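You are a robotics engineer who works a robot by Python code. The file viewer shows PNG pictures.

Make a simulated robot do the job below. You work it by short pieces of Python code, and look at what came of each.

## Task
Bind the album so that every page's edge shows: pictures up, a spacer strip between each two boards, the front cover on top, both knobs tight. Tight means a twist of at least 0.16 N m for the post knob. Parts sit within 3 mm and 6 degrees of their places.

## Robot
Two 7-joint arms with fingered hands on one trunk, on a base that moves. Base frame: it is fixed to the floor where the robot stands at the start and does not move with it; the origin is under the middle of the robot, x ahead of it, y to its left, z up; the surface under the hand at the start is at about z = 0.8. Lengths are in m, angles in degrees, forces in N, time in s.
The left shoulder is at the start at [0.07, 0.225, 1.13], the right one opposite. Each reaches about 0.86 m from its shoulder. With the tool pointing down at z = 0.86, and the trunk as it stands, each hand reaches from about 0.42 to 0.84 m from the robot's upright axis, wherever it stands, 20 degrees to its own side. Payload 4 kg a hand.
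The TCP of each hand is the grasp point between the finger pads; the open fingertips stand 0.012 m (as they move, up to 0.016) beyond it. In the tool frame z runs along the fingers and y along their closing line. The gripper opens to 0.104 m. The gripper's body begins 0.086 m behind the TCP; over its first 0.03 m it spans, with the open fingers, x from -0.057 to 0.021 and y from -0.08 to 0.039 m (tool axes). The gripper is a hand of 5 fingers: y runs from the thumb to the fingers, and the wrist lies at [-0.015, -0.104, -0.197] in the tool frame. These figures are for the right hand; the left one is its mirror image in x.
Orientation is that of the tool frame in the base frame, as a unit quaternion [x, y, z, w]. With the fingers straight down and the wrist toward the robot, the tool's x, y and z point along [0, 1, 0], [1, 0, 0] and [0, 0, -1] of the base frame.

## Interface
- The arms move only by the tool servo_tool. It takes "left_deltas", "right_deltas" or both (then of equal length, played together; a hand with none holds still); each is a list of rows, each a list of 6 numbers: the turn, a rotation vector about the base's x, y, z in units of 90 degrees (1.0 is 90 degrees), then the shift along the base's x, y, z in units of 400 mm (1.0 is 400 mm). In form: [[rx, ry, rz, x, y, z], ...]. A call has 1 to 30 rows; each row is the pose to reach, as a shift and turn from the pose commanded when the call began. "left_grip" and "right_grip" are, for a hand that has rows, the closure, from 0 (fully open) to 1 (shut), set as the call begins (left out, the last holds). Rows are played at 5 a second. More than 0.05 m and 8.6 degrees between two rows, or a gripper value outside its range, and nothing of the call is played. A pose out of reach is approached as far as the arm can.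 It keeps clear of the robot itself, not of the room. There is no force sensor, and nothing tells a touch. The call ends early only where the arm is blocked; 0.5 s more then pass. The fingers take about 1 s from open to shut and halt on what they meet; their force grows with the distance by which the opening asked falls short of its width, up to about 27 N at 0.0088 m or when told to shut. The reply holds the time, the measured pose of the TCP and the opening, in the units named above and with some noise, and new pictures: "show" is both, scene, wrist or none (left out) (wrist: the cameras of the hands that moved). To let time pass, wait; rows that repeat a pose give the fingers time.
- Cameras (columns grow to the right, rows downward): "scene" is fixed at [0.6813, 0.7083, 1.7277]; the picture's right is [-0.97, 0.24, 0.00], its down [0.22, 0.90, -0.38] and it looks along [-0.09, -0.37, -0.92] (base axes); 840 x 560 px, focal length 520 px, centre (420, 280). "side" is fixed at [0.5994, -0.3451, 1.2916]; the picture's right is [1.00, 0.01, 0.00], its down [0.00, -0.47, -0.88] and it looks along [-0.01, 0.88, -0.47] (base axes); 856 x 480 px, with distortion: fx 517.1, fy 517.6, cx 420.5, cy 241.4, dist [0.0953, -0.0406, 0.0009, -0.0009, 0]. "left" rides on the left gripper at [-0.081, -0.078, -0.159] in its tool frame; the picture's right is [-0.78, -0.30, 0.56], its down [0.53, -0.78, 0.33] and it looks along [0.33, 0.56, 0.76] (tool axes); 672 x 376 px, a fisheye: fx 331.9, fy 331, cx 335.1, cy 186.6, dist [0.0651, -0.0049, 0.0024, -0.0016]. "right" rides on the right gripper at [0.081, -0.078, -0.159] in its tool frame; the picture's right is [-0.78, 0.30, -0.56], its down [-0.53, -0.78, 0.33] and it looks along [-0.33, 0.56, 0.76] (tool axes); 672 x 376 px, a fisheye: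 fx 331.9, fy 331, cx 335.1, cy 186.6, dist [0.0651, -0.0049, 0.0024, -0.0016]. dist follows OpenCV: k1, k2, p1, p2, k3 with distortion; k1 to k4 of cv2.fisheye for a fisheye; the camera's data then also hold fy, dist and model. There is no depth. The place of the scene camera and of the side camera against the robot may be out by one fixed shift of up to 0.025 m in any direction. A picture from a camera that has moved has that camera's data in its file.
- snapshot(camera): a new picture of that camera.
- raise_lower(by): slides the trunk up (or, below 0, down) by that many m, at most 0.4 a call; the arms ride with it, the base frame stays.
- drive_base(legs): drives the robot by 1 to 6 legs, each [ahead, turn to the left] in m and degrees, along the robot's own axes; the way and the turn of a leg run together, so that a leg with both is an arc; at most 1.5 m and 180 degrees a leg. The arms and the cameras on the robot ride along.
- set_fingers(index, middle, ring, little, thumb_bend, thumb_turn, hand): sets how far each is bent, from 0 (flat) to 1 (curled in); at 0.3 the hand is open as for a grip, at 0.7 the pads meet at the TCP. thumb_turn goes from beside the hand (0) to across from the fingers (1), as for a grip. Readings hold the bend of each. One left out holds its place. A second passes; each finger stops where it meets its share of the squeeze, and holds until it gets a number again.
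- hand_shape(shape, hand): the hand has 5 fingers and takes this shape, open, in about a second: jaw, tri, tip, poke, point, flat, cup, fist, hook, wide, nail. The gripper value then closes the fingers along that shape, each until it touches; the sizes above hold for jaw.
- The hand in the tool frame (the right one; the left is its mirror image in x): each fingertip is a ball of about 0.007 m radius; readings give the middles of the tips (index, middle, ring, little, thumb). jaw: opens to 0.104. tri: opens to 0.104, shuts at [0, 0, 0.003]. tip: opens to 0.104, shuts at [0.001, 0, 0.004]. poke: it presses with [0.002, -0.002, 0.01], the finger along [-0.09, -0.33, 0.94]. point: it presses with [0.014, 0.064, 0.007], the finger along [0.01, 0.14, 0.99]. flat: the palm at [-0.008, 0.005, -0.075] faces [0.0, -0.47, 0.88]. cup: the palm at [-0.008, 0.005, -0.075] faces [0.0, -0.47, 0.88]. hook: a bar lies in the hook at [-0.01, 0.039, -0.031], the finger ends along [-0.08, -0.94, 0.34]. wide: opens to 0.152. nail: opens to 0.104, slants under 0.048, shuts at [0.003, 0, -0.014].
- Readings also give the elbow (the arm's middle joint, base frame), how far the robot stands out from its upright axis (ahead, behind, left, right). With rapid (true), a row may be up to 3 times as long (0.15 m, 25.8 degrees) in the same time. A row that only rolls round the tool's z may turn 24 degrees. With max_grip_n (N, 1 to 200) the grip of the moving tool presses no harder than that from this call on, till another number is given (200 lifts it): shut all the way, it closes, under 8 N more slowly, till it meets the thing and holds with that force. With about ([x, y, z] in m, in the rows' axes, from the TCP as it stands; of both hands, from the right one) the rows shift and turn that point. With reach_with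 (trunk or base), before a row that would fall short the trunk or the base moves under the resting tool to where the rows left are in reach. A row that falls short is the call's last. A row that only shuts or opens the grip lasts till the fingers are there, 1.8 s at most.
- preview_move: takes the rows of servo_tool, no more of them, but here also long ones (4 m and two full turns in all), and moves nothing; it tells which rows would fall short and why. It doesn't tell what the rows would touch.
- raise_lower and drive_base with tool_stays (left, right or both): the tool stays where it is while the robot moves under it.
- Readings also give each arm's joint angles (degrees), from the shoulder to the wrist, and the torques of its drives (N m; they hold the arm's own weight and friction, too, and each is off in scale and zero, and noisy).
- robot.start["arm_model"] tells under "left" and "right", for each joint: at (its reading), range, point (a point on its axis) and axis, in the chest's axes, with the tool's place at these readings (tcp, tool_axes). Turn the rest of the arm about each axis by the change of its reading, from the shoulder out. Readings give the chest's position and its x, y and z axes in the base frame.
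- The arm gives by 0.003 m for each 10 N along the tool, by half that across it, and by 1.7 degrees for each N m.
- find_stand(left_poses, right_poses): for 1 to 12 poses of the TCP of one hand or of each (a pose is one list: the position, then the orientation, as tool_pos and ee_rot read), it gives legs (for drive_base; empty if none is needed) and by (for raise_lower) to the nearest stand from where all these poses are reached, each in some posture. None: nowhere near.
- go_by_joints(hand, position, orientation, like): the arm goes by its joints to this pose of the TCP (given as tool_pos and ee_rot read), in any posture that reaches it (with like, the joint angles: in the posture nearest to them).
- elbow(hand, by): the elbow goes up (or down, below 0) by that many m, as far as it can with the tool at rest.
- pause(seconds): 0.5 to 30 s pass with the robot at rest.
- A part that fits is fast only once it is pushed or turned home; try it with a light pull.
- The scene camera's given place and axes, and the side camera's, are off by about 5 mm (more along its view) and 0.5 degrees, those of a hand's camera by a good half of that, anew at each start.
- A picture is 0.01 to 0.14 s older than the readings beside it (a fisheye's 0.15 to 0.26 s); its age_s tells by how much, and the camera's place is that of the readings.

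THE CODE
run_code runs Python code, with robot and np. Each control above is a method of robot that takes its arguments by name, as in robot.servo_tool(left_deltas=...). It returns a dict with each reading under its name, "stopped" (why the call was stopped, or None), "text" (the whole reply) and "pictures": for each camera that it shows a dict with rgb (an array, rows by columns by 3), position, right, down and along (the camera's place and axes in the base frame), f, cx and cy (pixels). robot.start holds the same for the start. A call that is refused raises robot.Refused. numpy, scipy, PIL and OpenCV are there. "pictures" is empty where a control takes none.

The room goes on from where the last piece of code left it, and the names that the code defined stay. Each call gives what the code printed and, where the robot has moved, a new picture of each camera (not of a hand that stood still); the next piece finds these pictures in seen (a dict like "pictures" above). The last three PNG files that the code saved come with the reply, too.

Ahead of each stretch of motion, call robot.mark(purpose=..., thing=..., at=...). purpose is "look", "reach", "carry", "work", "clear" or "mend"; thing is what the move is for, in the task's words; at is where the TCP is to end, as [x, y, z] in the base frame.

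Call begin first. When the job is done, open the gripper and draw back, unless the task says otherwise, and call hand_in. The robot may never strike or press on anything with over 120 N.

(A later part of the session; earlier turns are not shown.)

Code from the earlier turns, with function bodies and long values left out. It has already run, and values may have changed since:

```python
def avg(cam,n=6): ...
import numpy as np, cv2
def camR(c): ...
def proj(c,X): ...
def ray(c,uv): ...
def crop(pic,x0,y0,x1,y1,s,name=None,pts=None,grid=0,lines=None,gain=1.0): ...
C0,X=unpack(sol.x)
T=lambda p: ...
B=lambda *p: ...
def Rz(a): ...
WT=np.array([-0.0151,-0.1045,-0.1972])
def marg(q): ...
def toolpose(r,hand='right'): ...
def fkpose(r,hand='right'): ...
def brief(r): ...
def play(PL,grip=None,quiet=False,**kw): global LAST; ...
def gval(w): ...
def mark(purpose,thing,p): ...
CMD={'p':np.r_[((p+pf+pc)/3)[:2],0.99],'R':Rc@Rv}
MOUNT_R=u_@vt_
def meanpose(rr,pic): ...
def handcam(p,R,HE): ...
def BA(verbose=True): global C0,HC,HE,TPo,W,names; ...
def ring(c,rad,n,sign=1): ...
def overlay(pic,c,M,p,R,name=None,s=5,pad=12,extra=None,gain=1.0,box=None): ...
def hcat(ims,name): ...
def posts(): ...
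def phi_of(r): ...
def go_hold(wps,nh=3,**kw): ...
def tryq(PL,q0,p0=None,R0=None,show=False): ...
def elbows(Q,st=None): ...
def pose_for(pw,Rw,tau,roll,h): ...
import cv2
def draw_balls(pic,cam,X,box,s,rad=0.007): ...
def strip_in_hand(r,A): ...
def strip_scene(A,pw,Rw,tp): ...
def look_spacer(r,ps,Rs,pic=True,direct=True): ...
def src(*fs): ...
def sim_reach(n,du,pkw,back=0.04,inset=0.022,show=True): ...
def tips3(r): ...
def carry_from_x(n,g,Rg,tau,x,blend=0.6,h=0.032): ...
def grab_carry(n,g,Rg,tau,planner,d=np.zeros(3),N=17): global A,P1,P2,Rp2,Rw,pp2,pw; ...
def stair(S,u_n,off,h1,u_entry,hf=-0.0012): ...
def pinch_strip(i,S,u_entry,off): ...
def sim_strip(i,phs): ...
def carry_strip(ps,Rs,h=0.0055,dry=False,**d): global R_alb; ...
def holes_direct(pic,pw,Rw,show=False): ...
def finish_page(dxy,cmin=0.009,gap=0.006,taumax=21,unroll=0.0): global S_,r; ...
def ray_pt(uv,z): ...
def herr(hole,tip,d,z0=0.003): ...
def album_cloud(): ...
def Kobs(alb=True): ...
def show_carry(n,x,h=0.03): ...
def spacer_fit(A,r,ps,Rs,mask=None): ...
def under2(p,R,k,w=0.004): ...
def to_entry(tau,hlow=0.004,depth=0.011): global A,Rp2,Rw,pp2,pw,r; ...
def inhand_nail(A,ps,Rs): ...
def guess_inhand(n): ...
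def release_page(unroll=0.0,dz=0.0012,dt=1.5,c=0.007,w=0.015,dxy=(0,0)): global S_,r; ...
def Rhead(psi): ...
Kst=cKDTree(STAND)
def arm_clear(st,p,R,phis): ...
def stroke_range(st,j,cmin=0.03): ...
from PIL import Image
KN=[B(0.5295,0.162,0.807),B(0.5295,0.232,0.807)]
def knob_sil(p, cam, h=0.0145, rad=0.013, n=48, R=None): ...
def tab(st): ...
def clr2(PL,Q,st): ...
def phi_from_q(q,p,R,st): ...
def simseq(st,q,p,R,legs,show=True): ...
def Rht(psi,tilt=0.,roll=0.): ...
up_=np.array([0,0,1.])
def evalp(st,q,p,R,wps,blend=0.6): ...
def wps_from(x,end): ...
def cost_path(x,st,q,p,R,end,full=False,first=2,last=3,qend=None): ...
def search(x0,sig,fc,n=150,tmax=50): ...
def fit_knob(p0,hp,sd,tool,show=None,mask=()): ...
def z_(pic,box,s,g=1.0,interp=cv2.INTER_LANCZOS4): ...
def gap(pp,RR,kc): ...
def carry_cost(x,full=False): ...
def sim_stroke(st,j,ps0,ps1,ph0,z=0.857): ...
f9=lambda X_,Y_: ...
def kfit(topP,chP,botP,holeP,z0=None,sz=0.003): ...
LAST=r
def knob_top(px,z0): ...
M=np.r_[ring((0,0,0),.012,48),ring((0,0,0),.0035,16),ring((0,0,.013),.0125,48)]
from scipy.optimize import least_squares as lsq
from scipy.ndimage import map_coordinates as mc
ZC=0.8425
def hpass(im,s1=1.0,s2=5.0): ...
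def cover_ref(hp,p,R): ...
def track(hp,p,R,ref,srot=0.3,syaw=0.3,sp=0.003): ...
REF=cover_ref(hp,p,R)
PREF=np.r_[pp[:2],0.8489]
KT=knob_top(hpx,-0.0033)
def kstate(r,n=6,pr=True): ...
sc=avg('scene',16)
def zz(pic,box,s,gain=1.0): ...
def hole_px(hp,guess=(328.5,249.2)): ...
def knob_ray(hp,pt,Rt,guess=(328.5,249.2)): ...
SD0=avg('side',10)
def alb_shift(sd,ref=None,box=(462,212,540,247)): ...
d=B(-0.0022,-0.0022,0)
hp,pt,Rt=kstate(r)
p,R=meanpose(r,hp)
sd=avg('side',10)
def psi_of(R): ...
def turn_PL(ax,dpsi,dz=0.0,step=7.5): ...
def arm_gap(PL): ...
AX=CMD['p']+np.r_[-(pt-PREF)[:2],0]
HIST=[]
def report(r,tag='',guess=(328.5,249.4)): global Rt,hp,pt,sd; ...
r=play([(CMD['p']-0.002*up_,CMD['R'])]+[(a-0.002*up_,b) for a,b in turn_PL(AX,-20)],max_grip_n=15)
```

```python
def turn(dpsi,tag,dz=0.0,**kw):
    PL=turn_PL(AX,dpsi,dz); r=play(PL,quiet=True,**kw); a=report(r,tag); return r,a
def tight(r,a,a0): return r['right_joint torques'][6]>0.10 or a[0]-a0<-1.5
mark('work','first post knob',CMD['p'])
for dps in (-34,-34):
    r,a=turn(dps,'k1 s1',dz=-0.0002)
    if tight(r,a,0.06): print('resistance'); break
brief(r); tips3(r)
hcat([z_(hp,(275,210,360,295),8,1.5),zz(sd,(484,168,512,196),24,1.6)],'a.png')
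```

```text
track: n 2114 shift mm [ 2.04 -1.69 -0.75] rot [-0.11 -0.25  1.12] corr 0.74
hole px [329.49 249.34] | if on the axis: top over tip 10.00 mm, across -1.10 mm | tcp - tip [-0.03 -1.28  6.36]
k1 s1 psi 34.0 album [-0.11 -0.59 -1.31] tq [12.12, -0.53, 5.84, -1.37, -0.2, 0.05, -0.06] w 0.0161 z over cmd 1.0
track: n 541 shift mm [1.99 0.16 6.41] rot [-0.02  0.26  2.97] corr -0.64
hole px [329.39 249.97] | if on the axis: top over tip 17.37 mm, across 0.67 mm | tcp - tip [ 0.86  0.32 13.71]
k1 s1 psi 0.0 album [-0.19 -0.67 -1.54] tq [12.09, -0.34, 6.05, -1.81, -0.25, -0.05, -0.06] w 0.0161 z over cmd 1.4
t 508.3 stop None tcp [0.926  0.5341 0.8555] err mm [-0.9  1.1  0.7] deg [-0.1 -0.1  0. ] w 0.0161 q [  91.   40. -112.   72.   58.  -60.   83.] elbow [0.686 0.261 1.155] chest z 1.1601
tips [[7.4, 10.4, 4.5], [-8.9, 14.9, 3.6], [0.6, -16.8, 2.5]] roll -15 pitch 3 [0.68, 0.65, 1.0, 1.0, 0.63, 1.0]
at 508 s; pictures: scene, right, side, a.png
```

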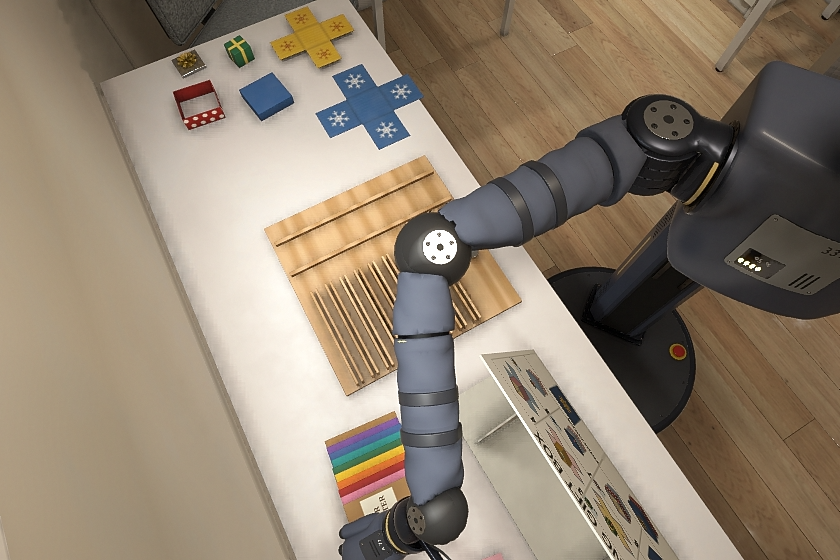

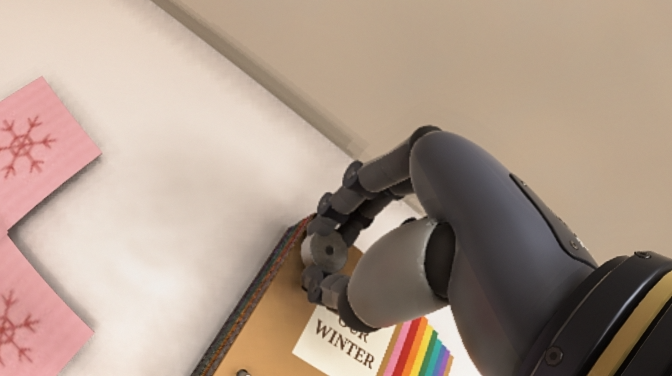

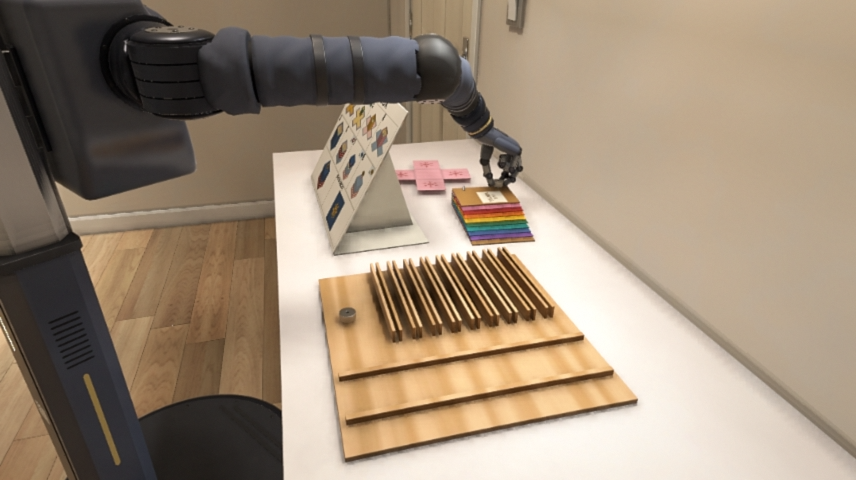

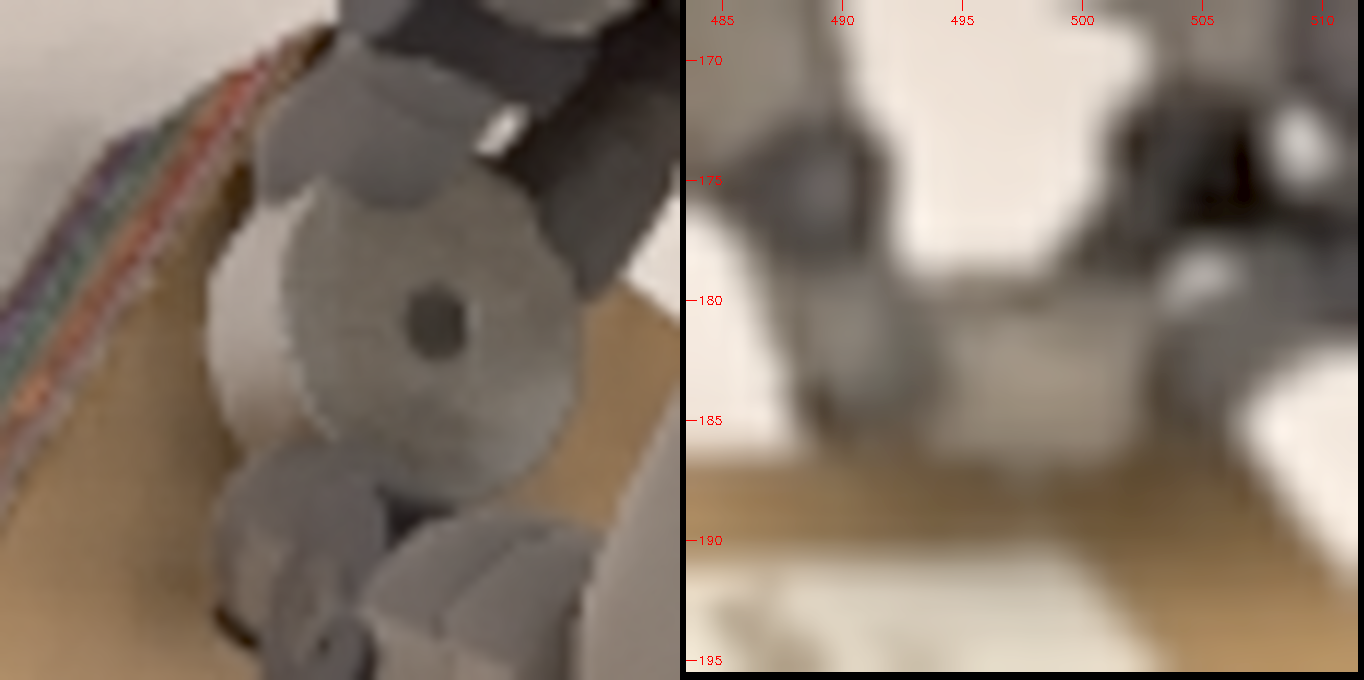

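```python
def regrip_back(psi_to,lift=0.0015,w=0.040):
    PL=[(CMD['p'],CMD['R'])]+[(a+lift*up_,b) for a,b in turn_PL(AX,psi_to-psi_of(CMD['R']),step=8.5)]
    g=arm_gap(PL); assert min(x[0] for x in g)>12 and min(x[1] for x in g)>10,g
    return play(PL,grip=gval(w))
mark('work','first post knob',CMD['p']+0.0015*up_)
r=regrip_back(96); tips3(r); report(r,'k1 open')
hcat([z_(hp,(275,200,365,300),8,1.5),zz(sd,(484,168,512,196),24,1.6)],'a.png')
```

```text
t 512.1 stop None tcp [0.926  0.5342 0.8537] err mm [-1.6  2.  -2.6] deg [-0.  -0.1  0. ] w 0.0416 q [ 78.  34. -83.  29. 121. -68. -75.] elbow [0.678 0.292 1.103] chest z 1.1588
tips [[8.2, 27.1, 3.6], [-8.5, 27.2, 2.8], [-1.2, -28.0, 2.8]] roll -0 pitch 0 [0.54, 0.55, 0.95, 0.96, 0.54, 1.0]
track: n 7022 shift mm [ 1.22 -1.2   1.4 ] rot [ 0.06  0.04 -2.67] corr 0.98
hole px [329.45 247.75] | if on the axis: top over tip 10.39 mm, across -0.14 mm | tcp - tip [ 0.74 -0.88  6.77]
k1 open psi 96.0 album [ 0.04 -1.13 -1.42] tq [15.58, 1.29, 4.37, 0.01, 0.66, 0.12, 0.0] w 0.0416 z over cmd -2.1
at 512 s; pictures: scene, right, side, a.png
```

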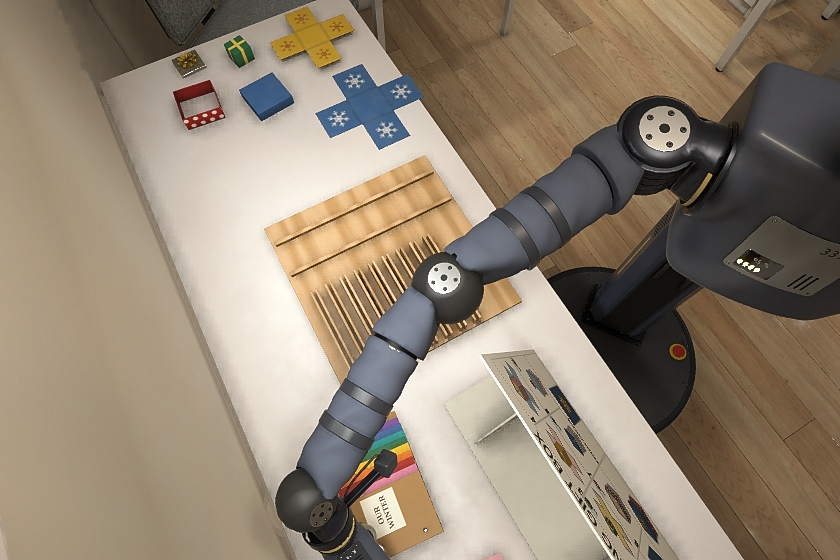

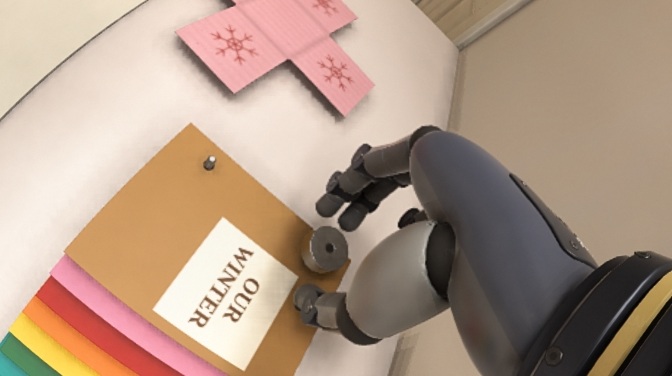

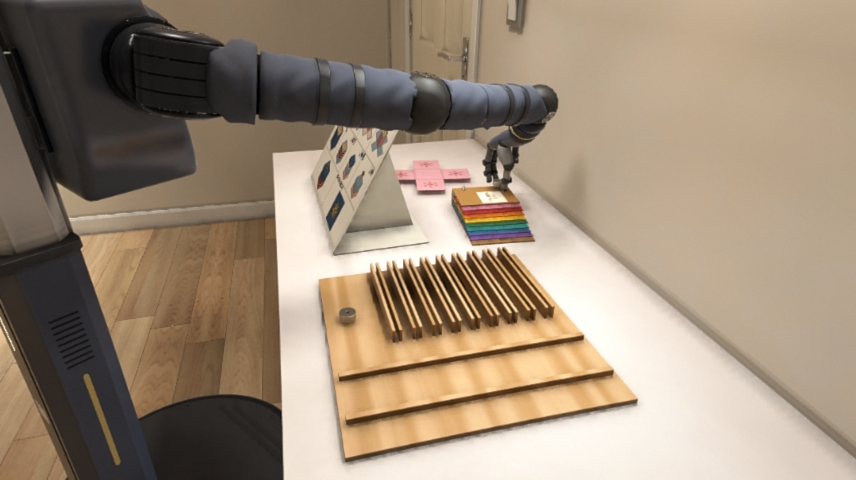

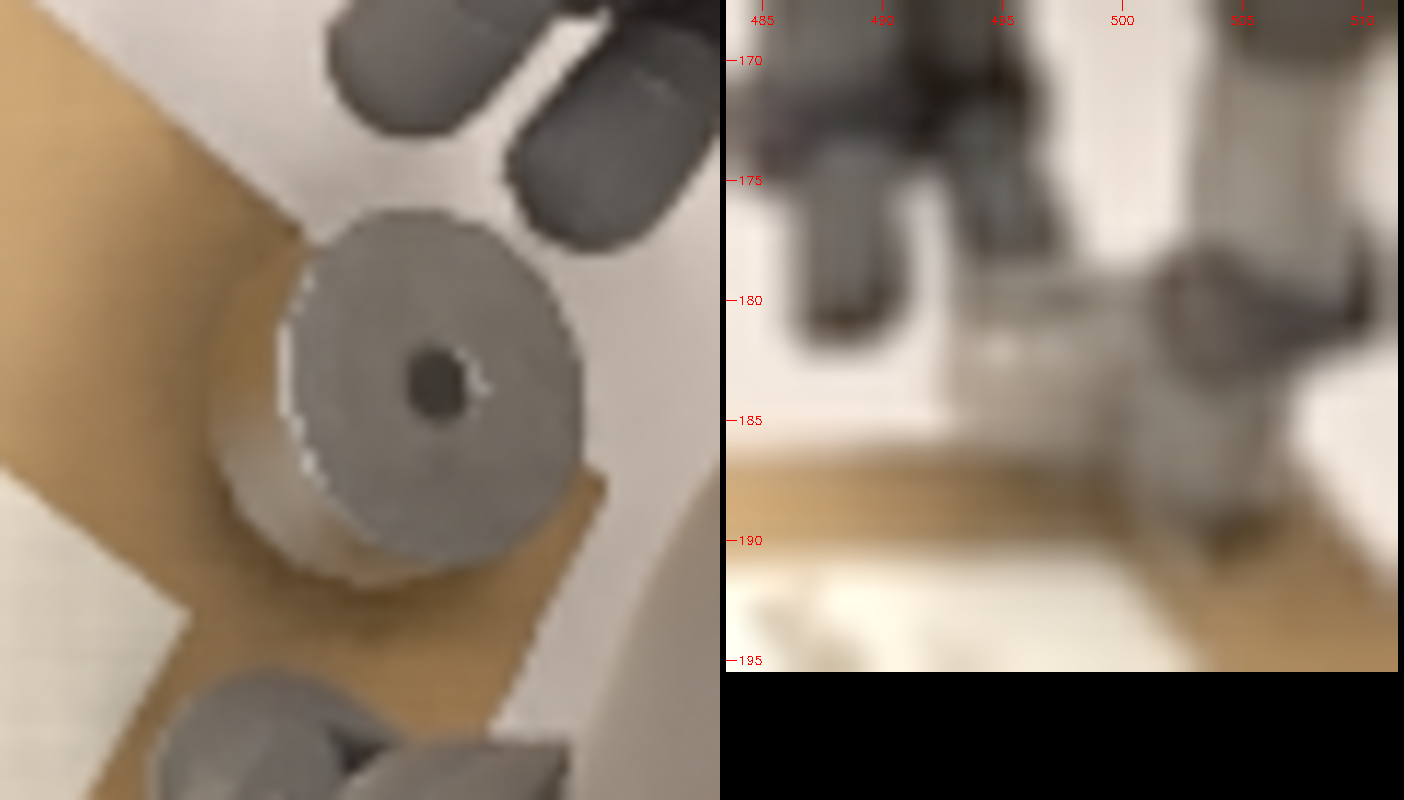

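```python
sd=avg('side',12)
box=(448,172,542,250)
d=np.clip(128+2*(sd['rgbf']-SD0['rgbf']*np.median(sd['rgbf'])/np.median(SD0['rgbf'])),0,255).astype(np.uint8)
a=np.concatenate([crop(SD0,*box,7,grid=10),crop(sd,*box,7,grid=10),crop(d,*box,7,grid=10)],1)
hp=avg('right',8); p,R=meanpose(LAST,hp); hc=handcam(p,R,HE)
b=crop(hp,40,100,380,376,4,pts=None); 
for uv in proj(hc,REF['X'][::6]+B(-0.0011,-0.0014,0)): cv2.circle(b,(int((uv[0]-40+.5)*4),int((uv[1]-100+.5)*4)),1,(0,255,0),-1)
Image.fromarray(a).save('a.png'); Image.fromarray(b).save('b.png')
print(psi_of(R),psi_of(toolpose(LAST)[1]),psi_of(fkpose(LAST)[1]),psi_of(camR(hp).T@MOUNT_R))
```

```text
96.02518987912691 96.03691551204501 96.03157841993027 96.0070652001806
at 512 s; pictures: a.png, b.png
```

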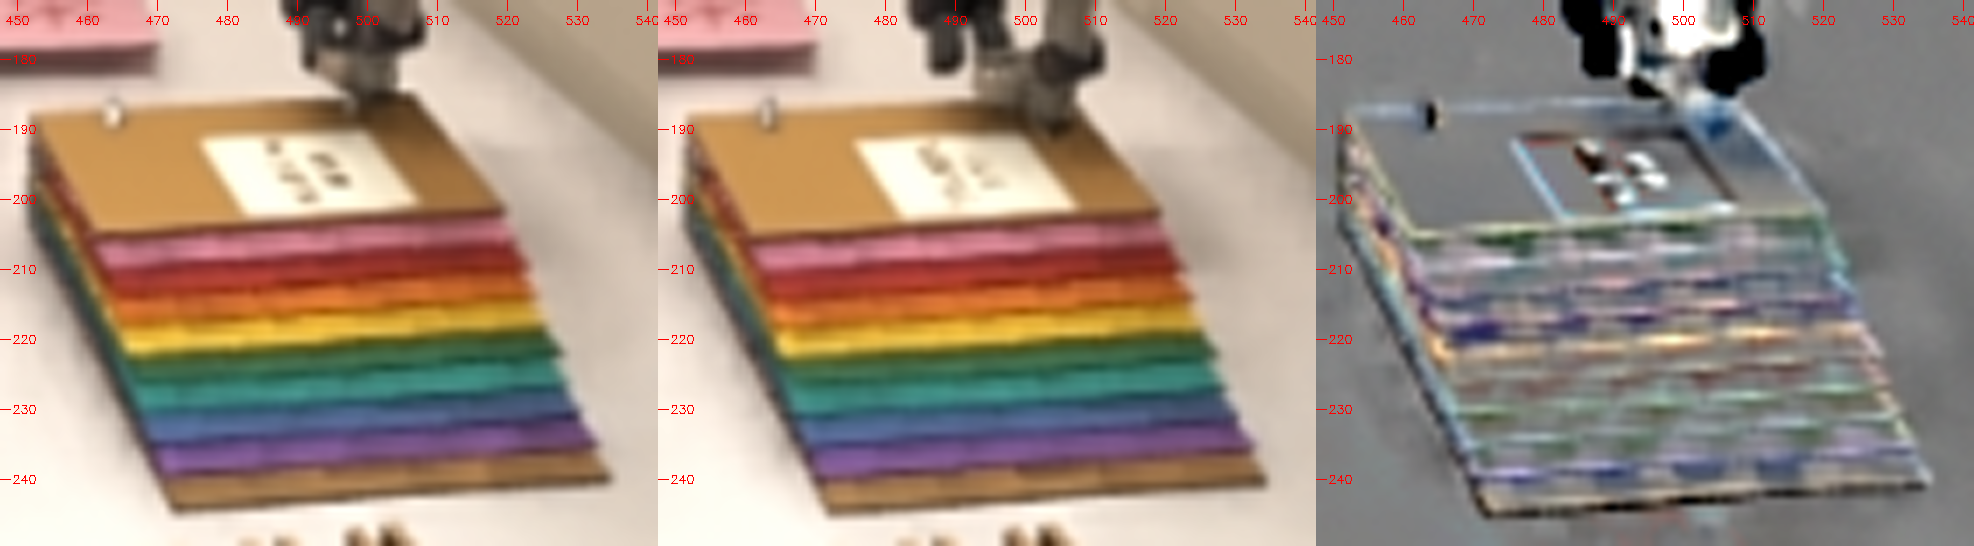

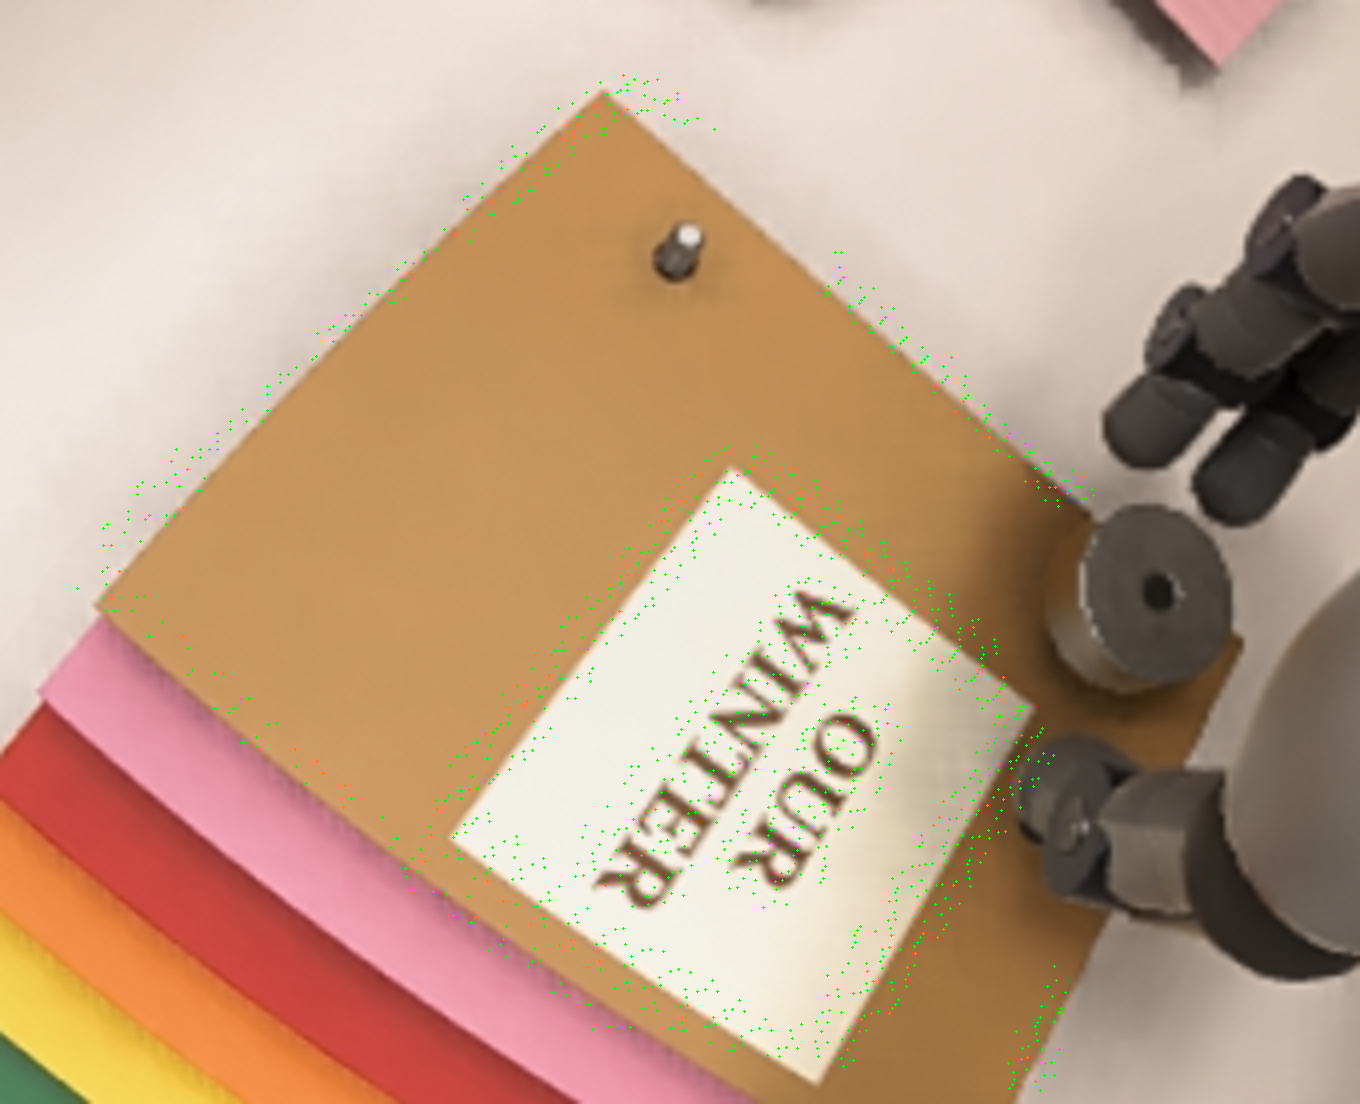

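```python
pt,Rt=track(hp,p-B(-0.0011,-0.0014,0),R,REF,syaw=2.0); c=handcam(pt,Rt,HE)
im=crop(hp,196,148,224,176,30,grid=5,gain=1.2)
P0=posts()[0]+(PREF-np.r_[posts()[1][:2],0.8489])
ims=[]
for zt in (0.8489,):
    for uv in proj(c,np.r_[ring(np.r_[P0[:2],ZC],.0033,20)[:,:3],ring(np.r_[P0[:2],zt],.0017,14)[:,:3]]): cv2.circle(im,(int((uv[0]-196+.5)*30),int((uv[1]-148+.5)*30)),2,(0,255,0),-1)
print(np.round(proj(c,[np.r_[P0[:2],z] for z in (ZC,0.8489,0.851)]),2).tolist())
kt=np.r_[PREF[:2],PREF[2]+0.0104]
im2=overlay(hp,c,np.r_[ring((0,0,0),.012,48),ring((0,0,-.0095),.0128,48),ring((0,0,-.0143),.006,24)],kt,np.eye(3),s=14,box=(294,220,354,280),gain=1.6)
hcat([im,im2],'a.png')
```

```text
track: n 7024 shift mm [ 1.29 -1.21  1.42] rot [ 0.02  0.   -2.77] corr 0.98
[[208.76, 163.68], [211.67, 159.08], [212.66, 157.52]]
at 512 s; pictures: a.png
```

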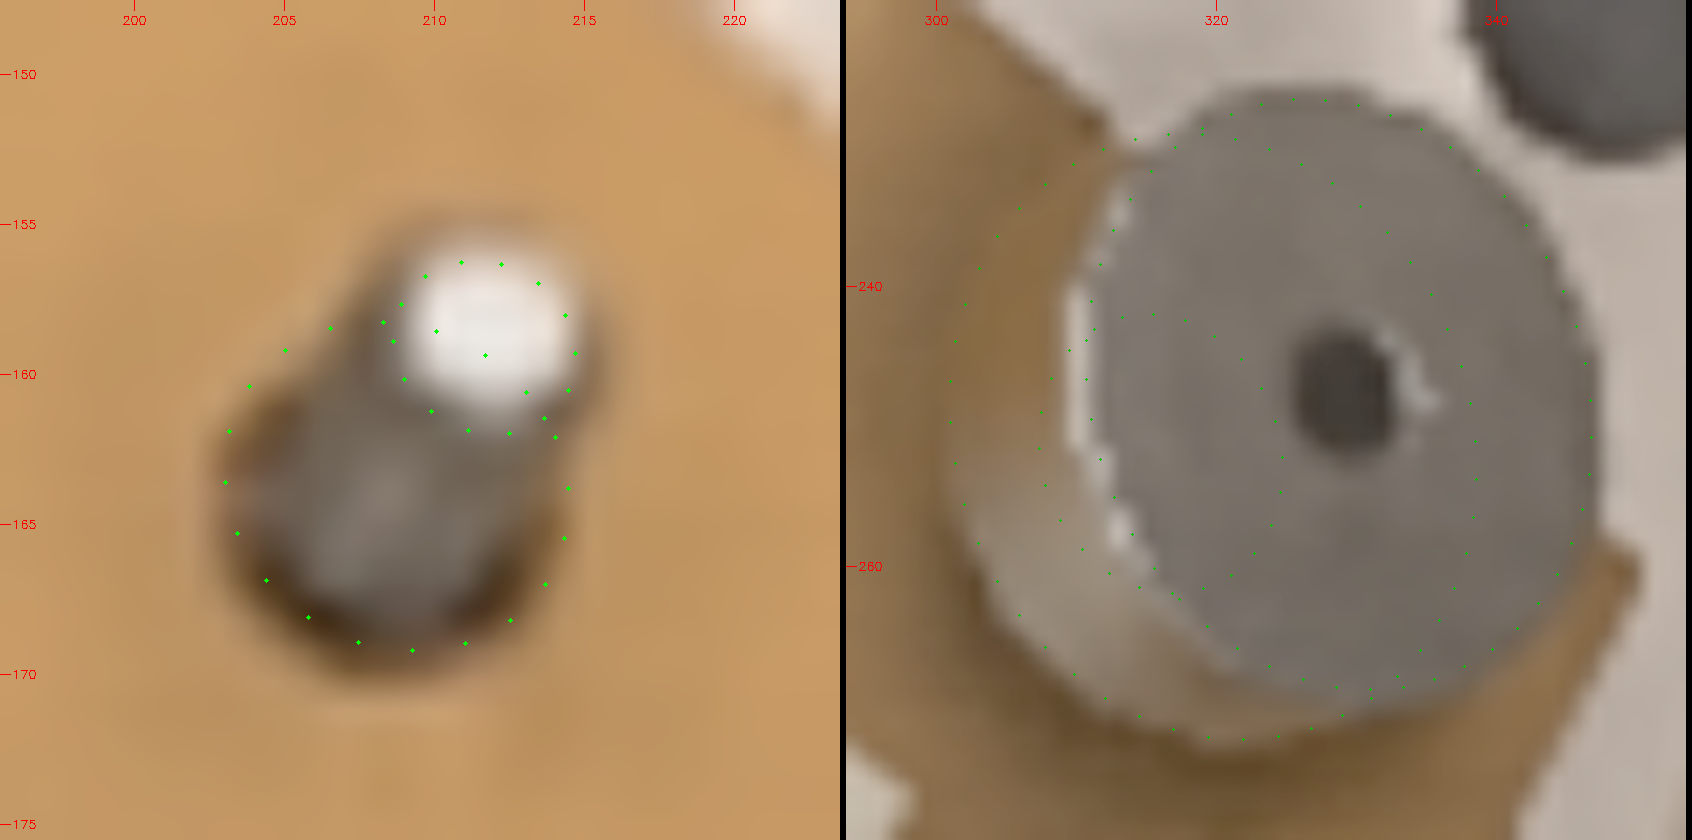

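```python
def report(r,tag='',guess=(329,249),trk=True):
    global hp,pt,Rt,sd
    sd=avg('side',4); a=alb_shift(sd); hp=avg('right',4); p,R=meanpose(r,hp); px=None
    if trk:
        p2=PREF+Rz(-a[0])@(p-PREF-B(a[1]*1e-3,a[2]*1e-3,0)); pt,Rt=track(hp,p2,Rz(-a[0])@R,REF,syaw=2.0); px=knob_ray(hp,pt,Rt,guess)
    else: px=hole_px(hp,guess)
    print(tag,'psi %.1f'%psi_of(R),'album',a,'tq',r['right_joint torques'],'w',r['right_grip_width'],'z %.4f'%p[2],'over cmd %.1f'%((p-CMD['p'])[2]*1000),'hole',np.round(px,1)); HIST.append((tag,psi_of(R),a,r['right_joint torques'],px))
    return a
def turn(dpsi,tag,dz=0.0,pre=(),**kw):
    PL=list(pre)+turn_PL(AX,dpsi,dz); r=play(PL,quiet=True,**kw); a=report(r,tag,trk=False); return r,a
mark('work','first post knob',CMD['p']-0.002*up_)
r=play([(CMD['p']+0.001*up_,CMD['R'])],grip=1.0,max_grip_n=15); tips3(r); a0=report(r,'k1 grip2')[0]
for i,dps in enumerate((-32,-32,-32)):
    r,a=turn(dps,'k1 s2',dz=-0.003 if i==0 else -0.0002)
    if tight(r,a,a0): print('resistance'); break
brief(r); tips3(r)
hcat([z_(hp,(275,210,360,295),8,1.5),zz(sd,(484,168,512,196),24,1.6)],'a.png')
```

```text
t 512.8 stop None tcp [0.9275 0.5329 0.8559] err mm [-0.1  0.8 -1.4] deg [-0.1 -0.2  0. ] w 0.0308 q [ 78.  34. -83.  30. 121. -68. -75.] elbow [0.68  0.291 1.103] chest z 1.1591
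tips [[7.5, 22.1, 4.2], [-9.1, 21.7, 4.5], [-0.4, -22.4, 2.7]] roll 1 pitch 2 [0.59, 0.59, 0.95, 0.96, 0.58, 1.0]
track: n 7075 shift mm [-0.31  0.42  0.37] rot [ 0.05  0.06 -0.08] corr 0.98
hole px [329.34 249.33] | if on the axis: top over tip 10.43 mm, across -0.13 mm | tcp - tip [-0.03 -0.51  7.78]
k1 grip2 psi 96.0 album [ 0.03 -1.13 -1.45] tq [15.45, 1.89, 4.76, 0.24, 0.73, 0.2, -0.01] w 0.0308 z 0.8563 over cmd -1.0 hole [329.3 249.3]
k1 s2 psi 64.2 album [ 0.04 -0.88 -0.93] tq [12.2, 0.87, 6.37, -0.43, 0.21, 0.43, -0.06] w 0.0191 z 0.8546 over cmd 0.3 hole [330.4 248.2]
k1 s2 psi 32.0 album [-0.11 -0.47 -1.09] tq [12.53, -1.45, 6.2, -1.56, -0.13, 0.25, -0.02] w 0.019 z 0.8546 over cmd 0.4 hole [330. 248.]
k1 s2 psi -0.1 album [-0.1  -0.57 -1.01] tq [11.98, -1.4, 6.14, -1.83, -0.17, 0.11, -0.04] w 0.0195 z 0.8542 over cmd 0.3 hole [330.2 247.6]
t 517.7 stop None tcp [0.9236 0.5349 0.8539] err mm [-3.3  1.9 -0. ] deg [ 0.  0. -0.] w 0.0195 q [  93.   39. -116.   72.   60.  -58.   85.] elbow [0.683 0.266 1.168] chest z 1.1601
tips [[8.6, 15.6, 3.2], [-9.2, 14.9, 3.0], [-0.1, -16.2, 1.9]] roll 2 pitch 2 [0.63, 0.64, 1.0, 1.0, 0.63, 1.0]
at 518 s; pictures: scene, right, side, a.png
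```

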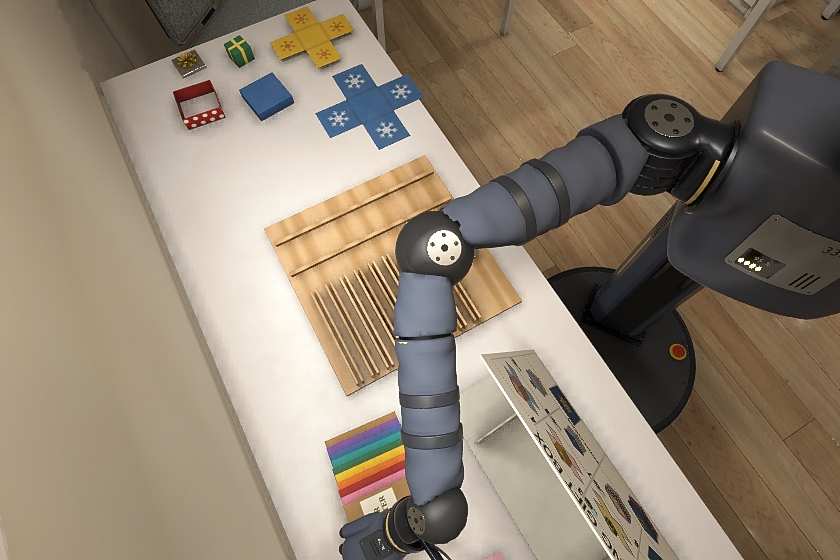

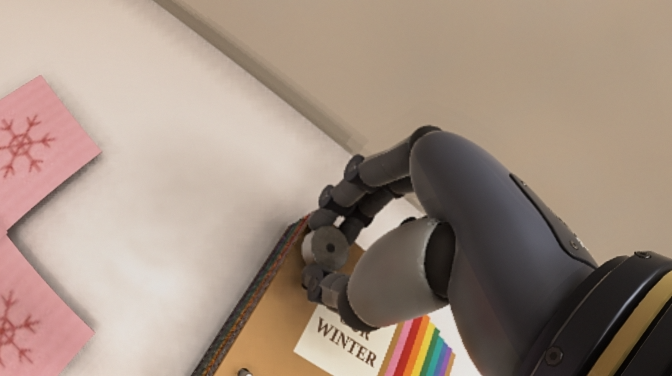

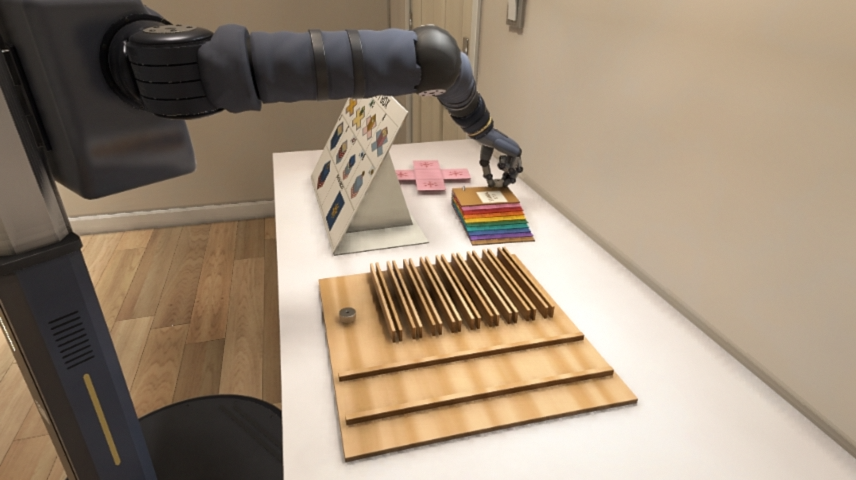

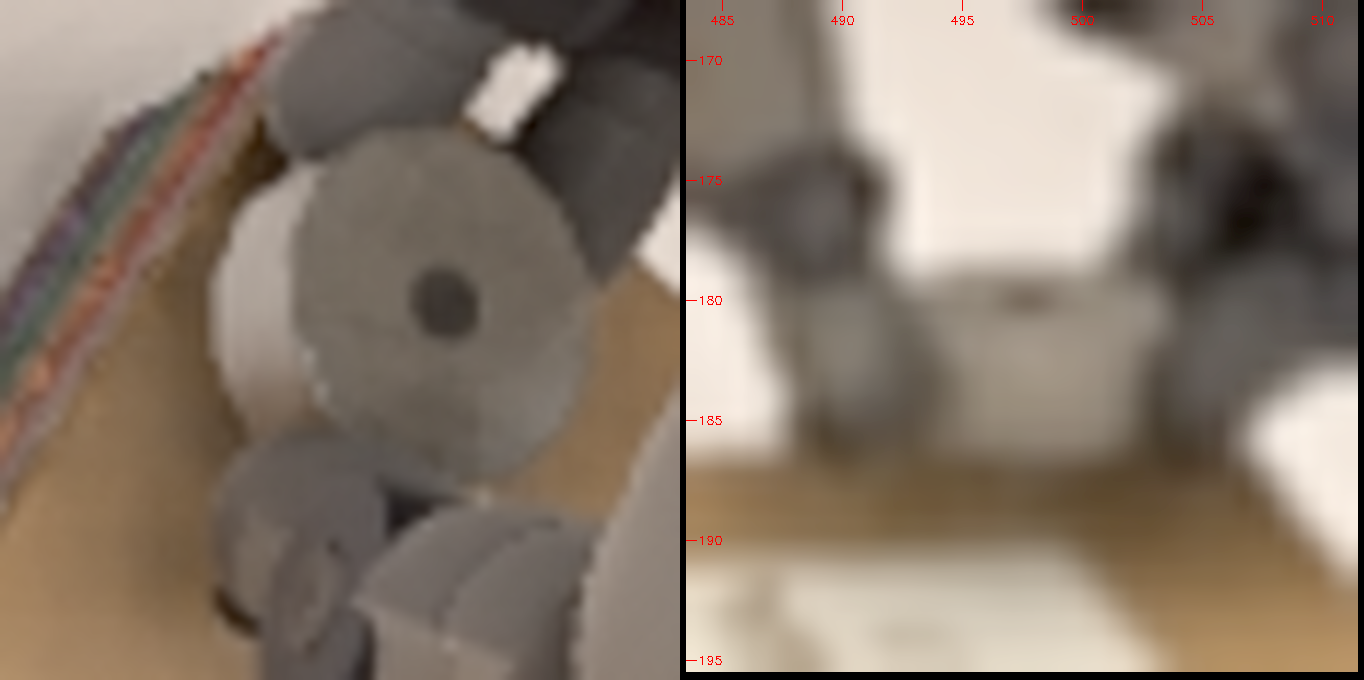

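```python
def regrip_back(psi_to,lift=0.003,w=0.040,shift=np.zeros(3)):
    T_=turn_PL(AX,psi_to-psi_of(CMD['R']),step=8.5); n=len(T_)
    PL=[(CMD['p'],CMD['R'])]+[(a+lift*up_*min(1,(i+1)/2)+shift*(i+1)/n,b) for i,(a,b) in enumerate(T_)]; PL+=[PL[-1]]
    g=arm_gap(PL); assert min(x[0] for x in g)>12 and min(x[1] for x in g)>10,g
    return play(PL,grip=gval(w))
mark('work','first post knob',CMD['p']+0.003*up_)
r=regrip_back(96,lift=0.0035); tips3(r); report(r,'k1 open2')
hcat([z_(hp,(275,200,365,300),8,1.5),zz(sd,(484,168,512,196),24,1.6)],'a.png')
```

```text
t 521.8 stop None tcp [0.9249 0.5333 0.8557] err mm [-2.7  1.1 -1.7] deg [-0.1  0.2  0.1] w 0.0388 q [ 78.  33. -84.  28. 122. -69. -76.] elbow [0.676 0.296 1.103] chest z 1.1613
tips [[9.5, 26.6, 3.9], [-9.4, 27.1, 3.5], [-0.5, -27.7, 3.2]] roll -2 pitch 1 [0.55, 0.55, 0.95, 0.97, 0.56, 1.0]
track: n 7041 shift mm [0.4  0.63 0.98] rot [ 0.12  0.04 -0.03] corr 0.98
hole px [329.7  250.37] | if on the axis: top over tip 10.21 mm, across -0.12 mm | tcp - tip [-0.79 -0.4   8.14]
k1 open2 psi 96.1 album [ 0.01 -0.7  -1.06] tq [15.66, 1.93, 4.33, 0.47, 0.67, 0.23, -0.02] w 0.0388 z 0.8561 over cmd -1.4 hole [329.7 250.4]
at 522 s; pictures: scene, right, side, a.png
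```

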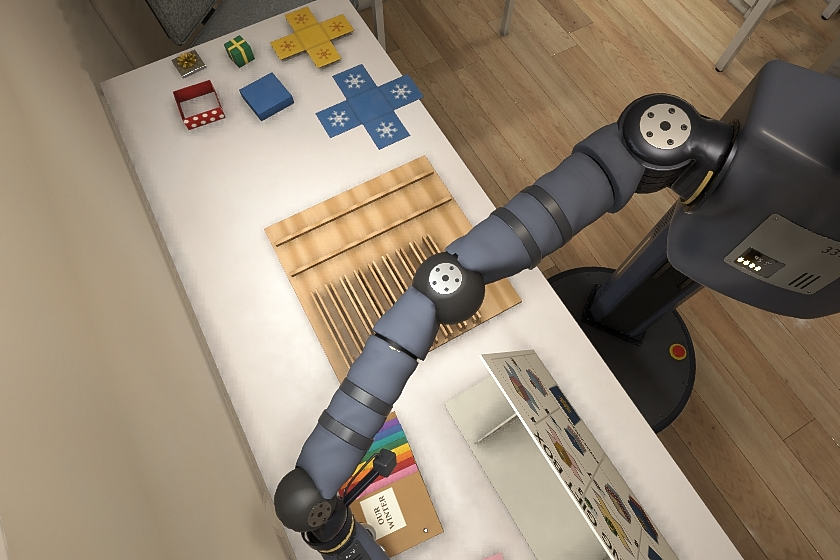

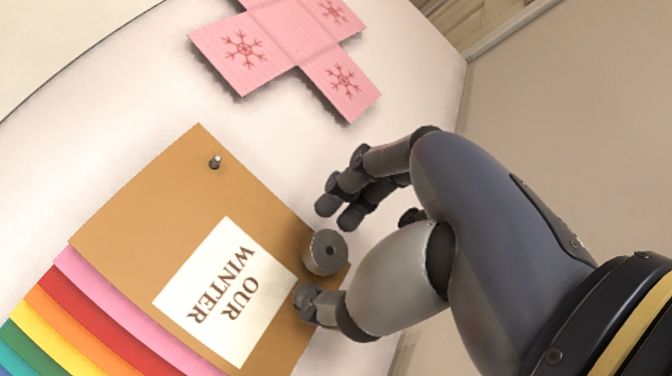

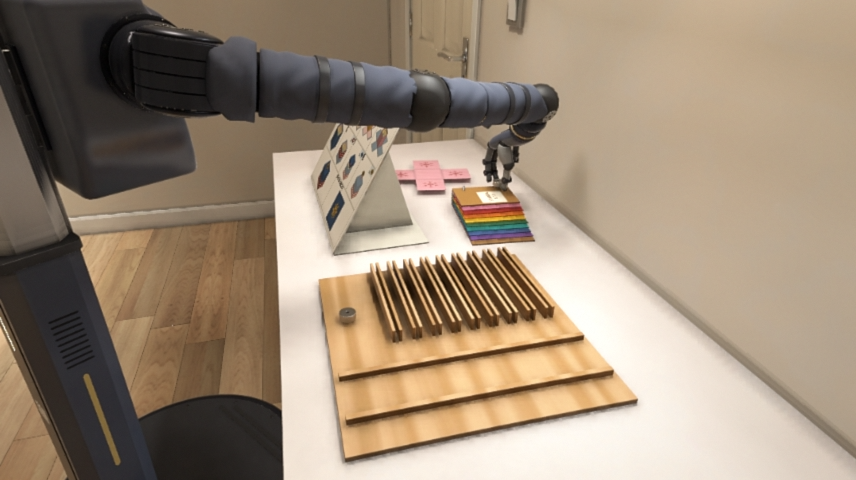

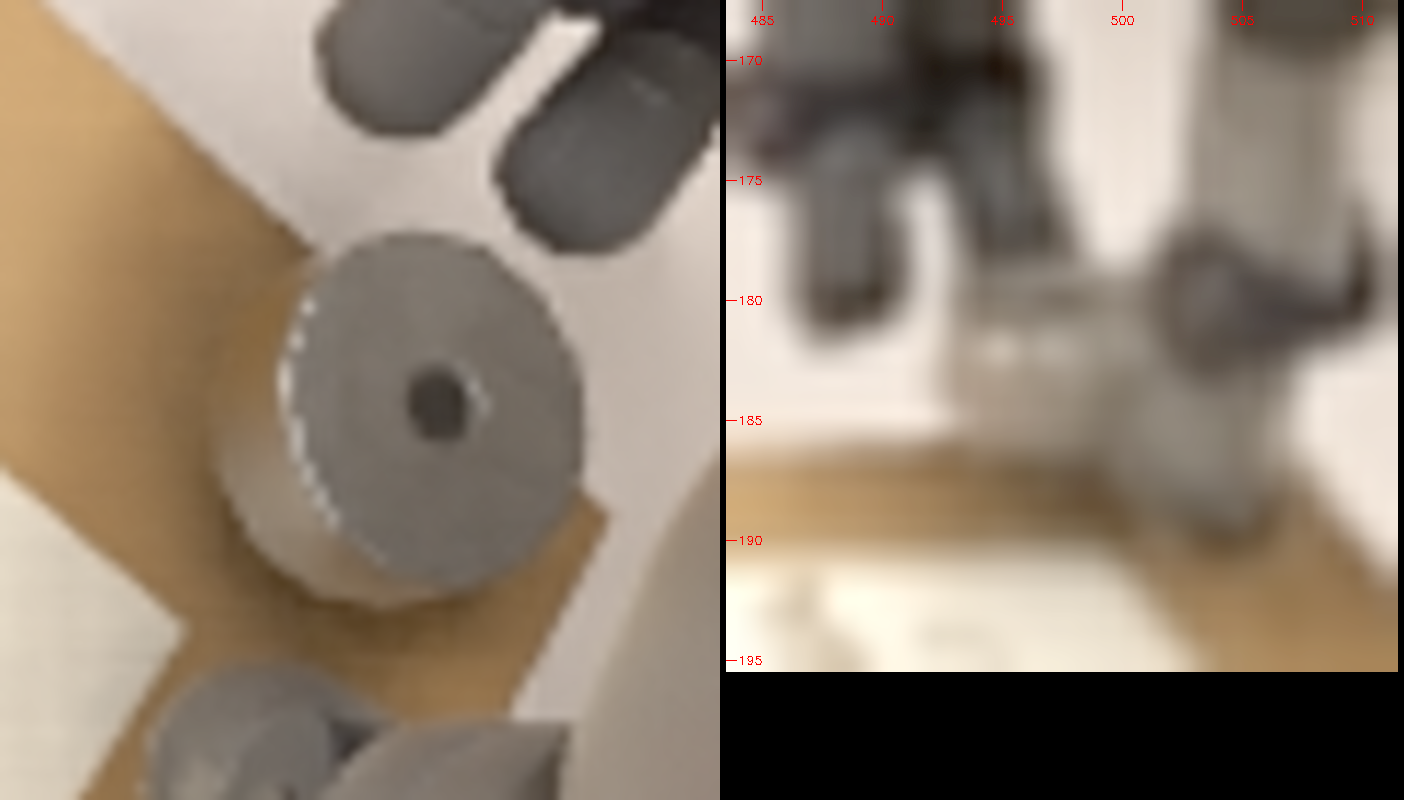

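```python
for e_ in (0,-10,-20,-30): print(e_,arm_gap(turn_PL(AX,e_-96)))
print(phi_of(LAST))
```

```text
0 [(33, 33, [91, 40, -113, 72, 59, -59, 84], np.float64(0.0)), (33, 34, [91, 40, -113, 72, 58, -59, 83], np.float64(0.0003)), (22, 36, [80, 42, -92, 72, 49, -67, 77], np.float64(0.0001))]
-10 [(28, 33, [91, 37, -113, 69, 59, -66, 92], np.float64(0.0)), (28, 34, [91, 37, -112, 69, 59, -66, 92], np.float64(0.0003)), (12, 36, [78, 39, -89, 69, 46, -74, 85], np.float64(0.0001))]
-20 [(25, 33, [90, 33, -112, 65, 61, -72, 99], np.float64(0.0)), (24, 34, [90, 33, -112, 65, 60, -72, 98], np.float64(0.0003)), (3, 34, [78, 35, -88, 65, 46, -80, 92], np.float64(0.0001))]
-30 [(21, 33, [90, 30, -112, 60, 63, -77, 104], np.float64(0.0)), (21, 34, [89, 30, -111, 60, 63, -77, 104], np.float64(0.0003)), (-5, 28, [78, 31, -87, 60, 45, -86, 98], np.float64(0.0001))]
88.0
at 522 s; pictures: none, as the robot has not moved
```

```python
def arm_gap(PL):
    out=[]
    for Q,e in tryq(PL,np.array(LAST['right_joint angles']))[:2]:
        els=elbows(Q); g=min((Kst.query(np.linspace(el,T(pp+RR@WT),14))[0]-np.linspace(.052,.042,14)).min() for (pp,RR),el in zip(PL,els)); out.append((int(g*1000),int(marg(Q).min()),np.round(Q[-1]).astype(int).tolist(),round(e,4)))
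    return out
def stroke(parts,tag,force=8,press=0.0035,thr=0.07):
    g=arm_gap(turn_PL(AX,sum(parts))); assert min(x[0] for x in g)>15,g
    a0=alb_shift(avg('side',3))[0]; done=0
    for i,dps in enumerate(parts):
        if i==0:
            T_=turn_PL(AX,dps,step=8.5); PL=[(CMD['p'],CMD['R'])]+[(a-press*up_*min(1,(k_+1)/2),b) for k_,(a,b) in enumerate(T_)]
            r=play(PL,quiet=True,grip=1.0,max_grip_n=force)
        else: r=play(turn_PL(AX,dps,step=8.5),quiet=True)
        a=report(r,tag,trk=False); done+=dps
        if r['right_joint torques'][6]>thr or a[0]-a0<-1.2: print('RESISTANCE after',done); return r,True
    return r,False
mark('work','first post knob',CMD['p']-0.0035*up_)
t0=LAST['t']; r,res_=stroke((-72,-44),'k1 s3'); brief(r); tips3(r)
im1=zz(sd,(484,168,512,196),24,1.6); im0=z_(hp,(275,210,360,295),8,1.5)
if not res_:
    r=regrip_back(96,lift=0.0035); report(r,'k1 open3')
hcat([im0,im1],'a.png')
```

```text
k1 s3 psi 24.2 album [-0.26  0.2  -1.07] tq [12.59, -1.12, 6.01, -2.2, -0.06, 0.04, -0.1] w 0.0199 z 0.8545 over cmd 0.6 hole [331.2 248.1]
k1 s3 psi -20.1 album [-0.45  0.05 -1.71] tq [13.74, -0.32, 4.5, -1.8, -0.2, -0.34, -0.08] w 0.0199 z 0.8537 over cmd -0.2 hole [330.4 248. ]
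t 527.0 stop None tcp [0.9257 0.5346 0.855 ] err mm [-1.2  1.4  1.1] deg [-0.  -0.2 -0.2] w 0.0199 q [  94.   32. -121.   65.   66.  -68.  101.] elbow [0.681 0.307 1.172] chest z 1.159
tips [[8.8, 16.0, 3.7], [-8.8, 17.1, 3.0], [1.1, -16.5, 2.6]] roll -4 pitch 1 [0.64, 0.63, 1.0, 1.0, 0.62, 1.0]
t 531.3 stop None tcp [0.9246 0.5333 0.856 ] err mm [-3.   1.2 -1.4] deg [-0.  -0.1  0.3] w 0.0403 q [ 79.  34. -86.  30. 124. -68. -76.] elbow [0.675 0.29  1.104] chest z 1.1592
track: n 6992 shift mm [ 1.08 -0.17  2.38] rot [ 0.15  0.17 -3.54] corr 0.99
hole px [329.02 249.96] | if on the axis: top over tip 10.03 mm, across -0.16 mm | tcp - tip [-0.83 -0.95  9.09]
k1 open3 psi 96.3 album [-0.24 -0.32 -1.55] tq [15.56, 1.23, 4.5, -0.34, 0.66, 0.12, -0.02] w 0.0403 z 0.8556 over cmd -1.8 hole [329. 250.]
at 531 s; pictures: scene, side, a.png
```

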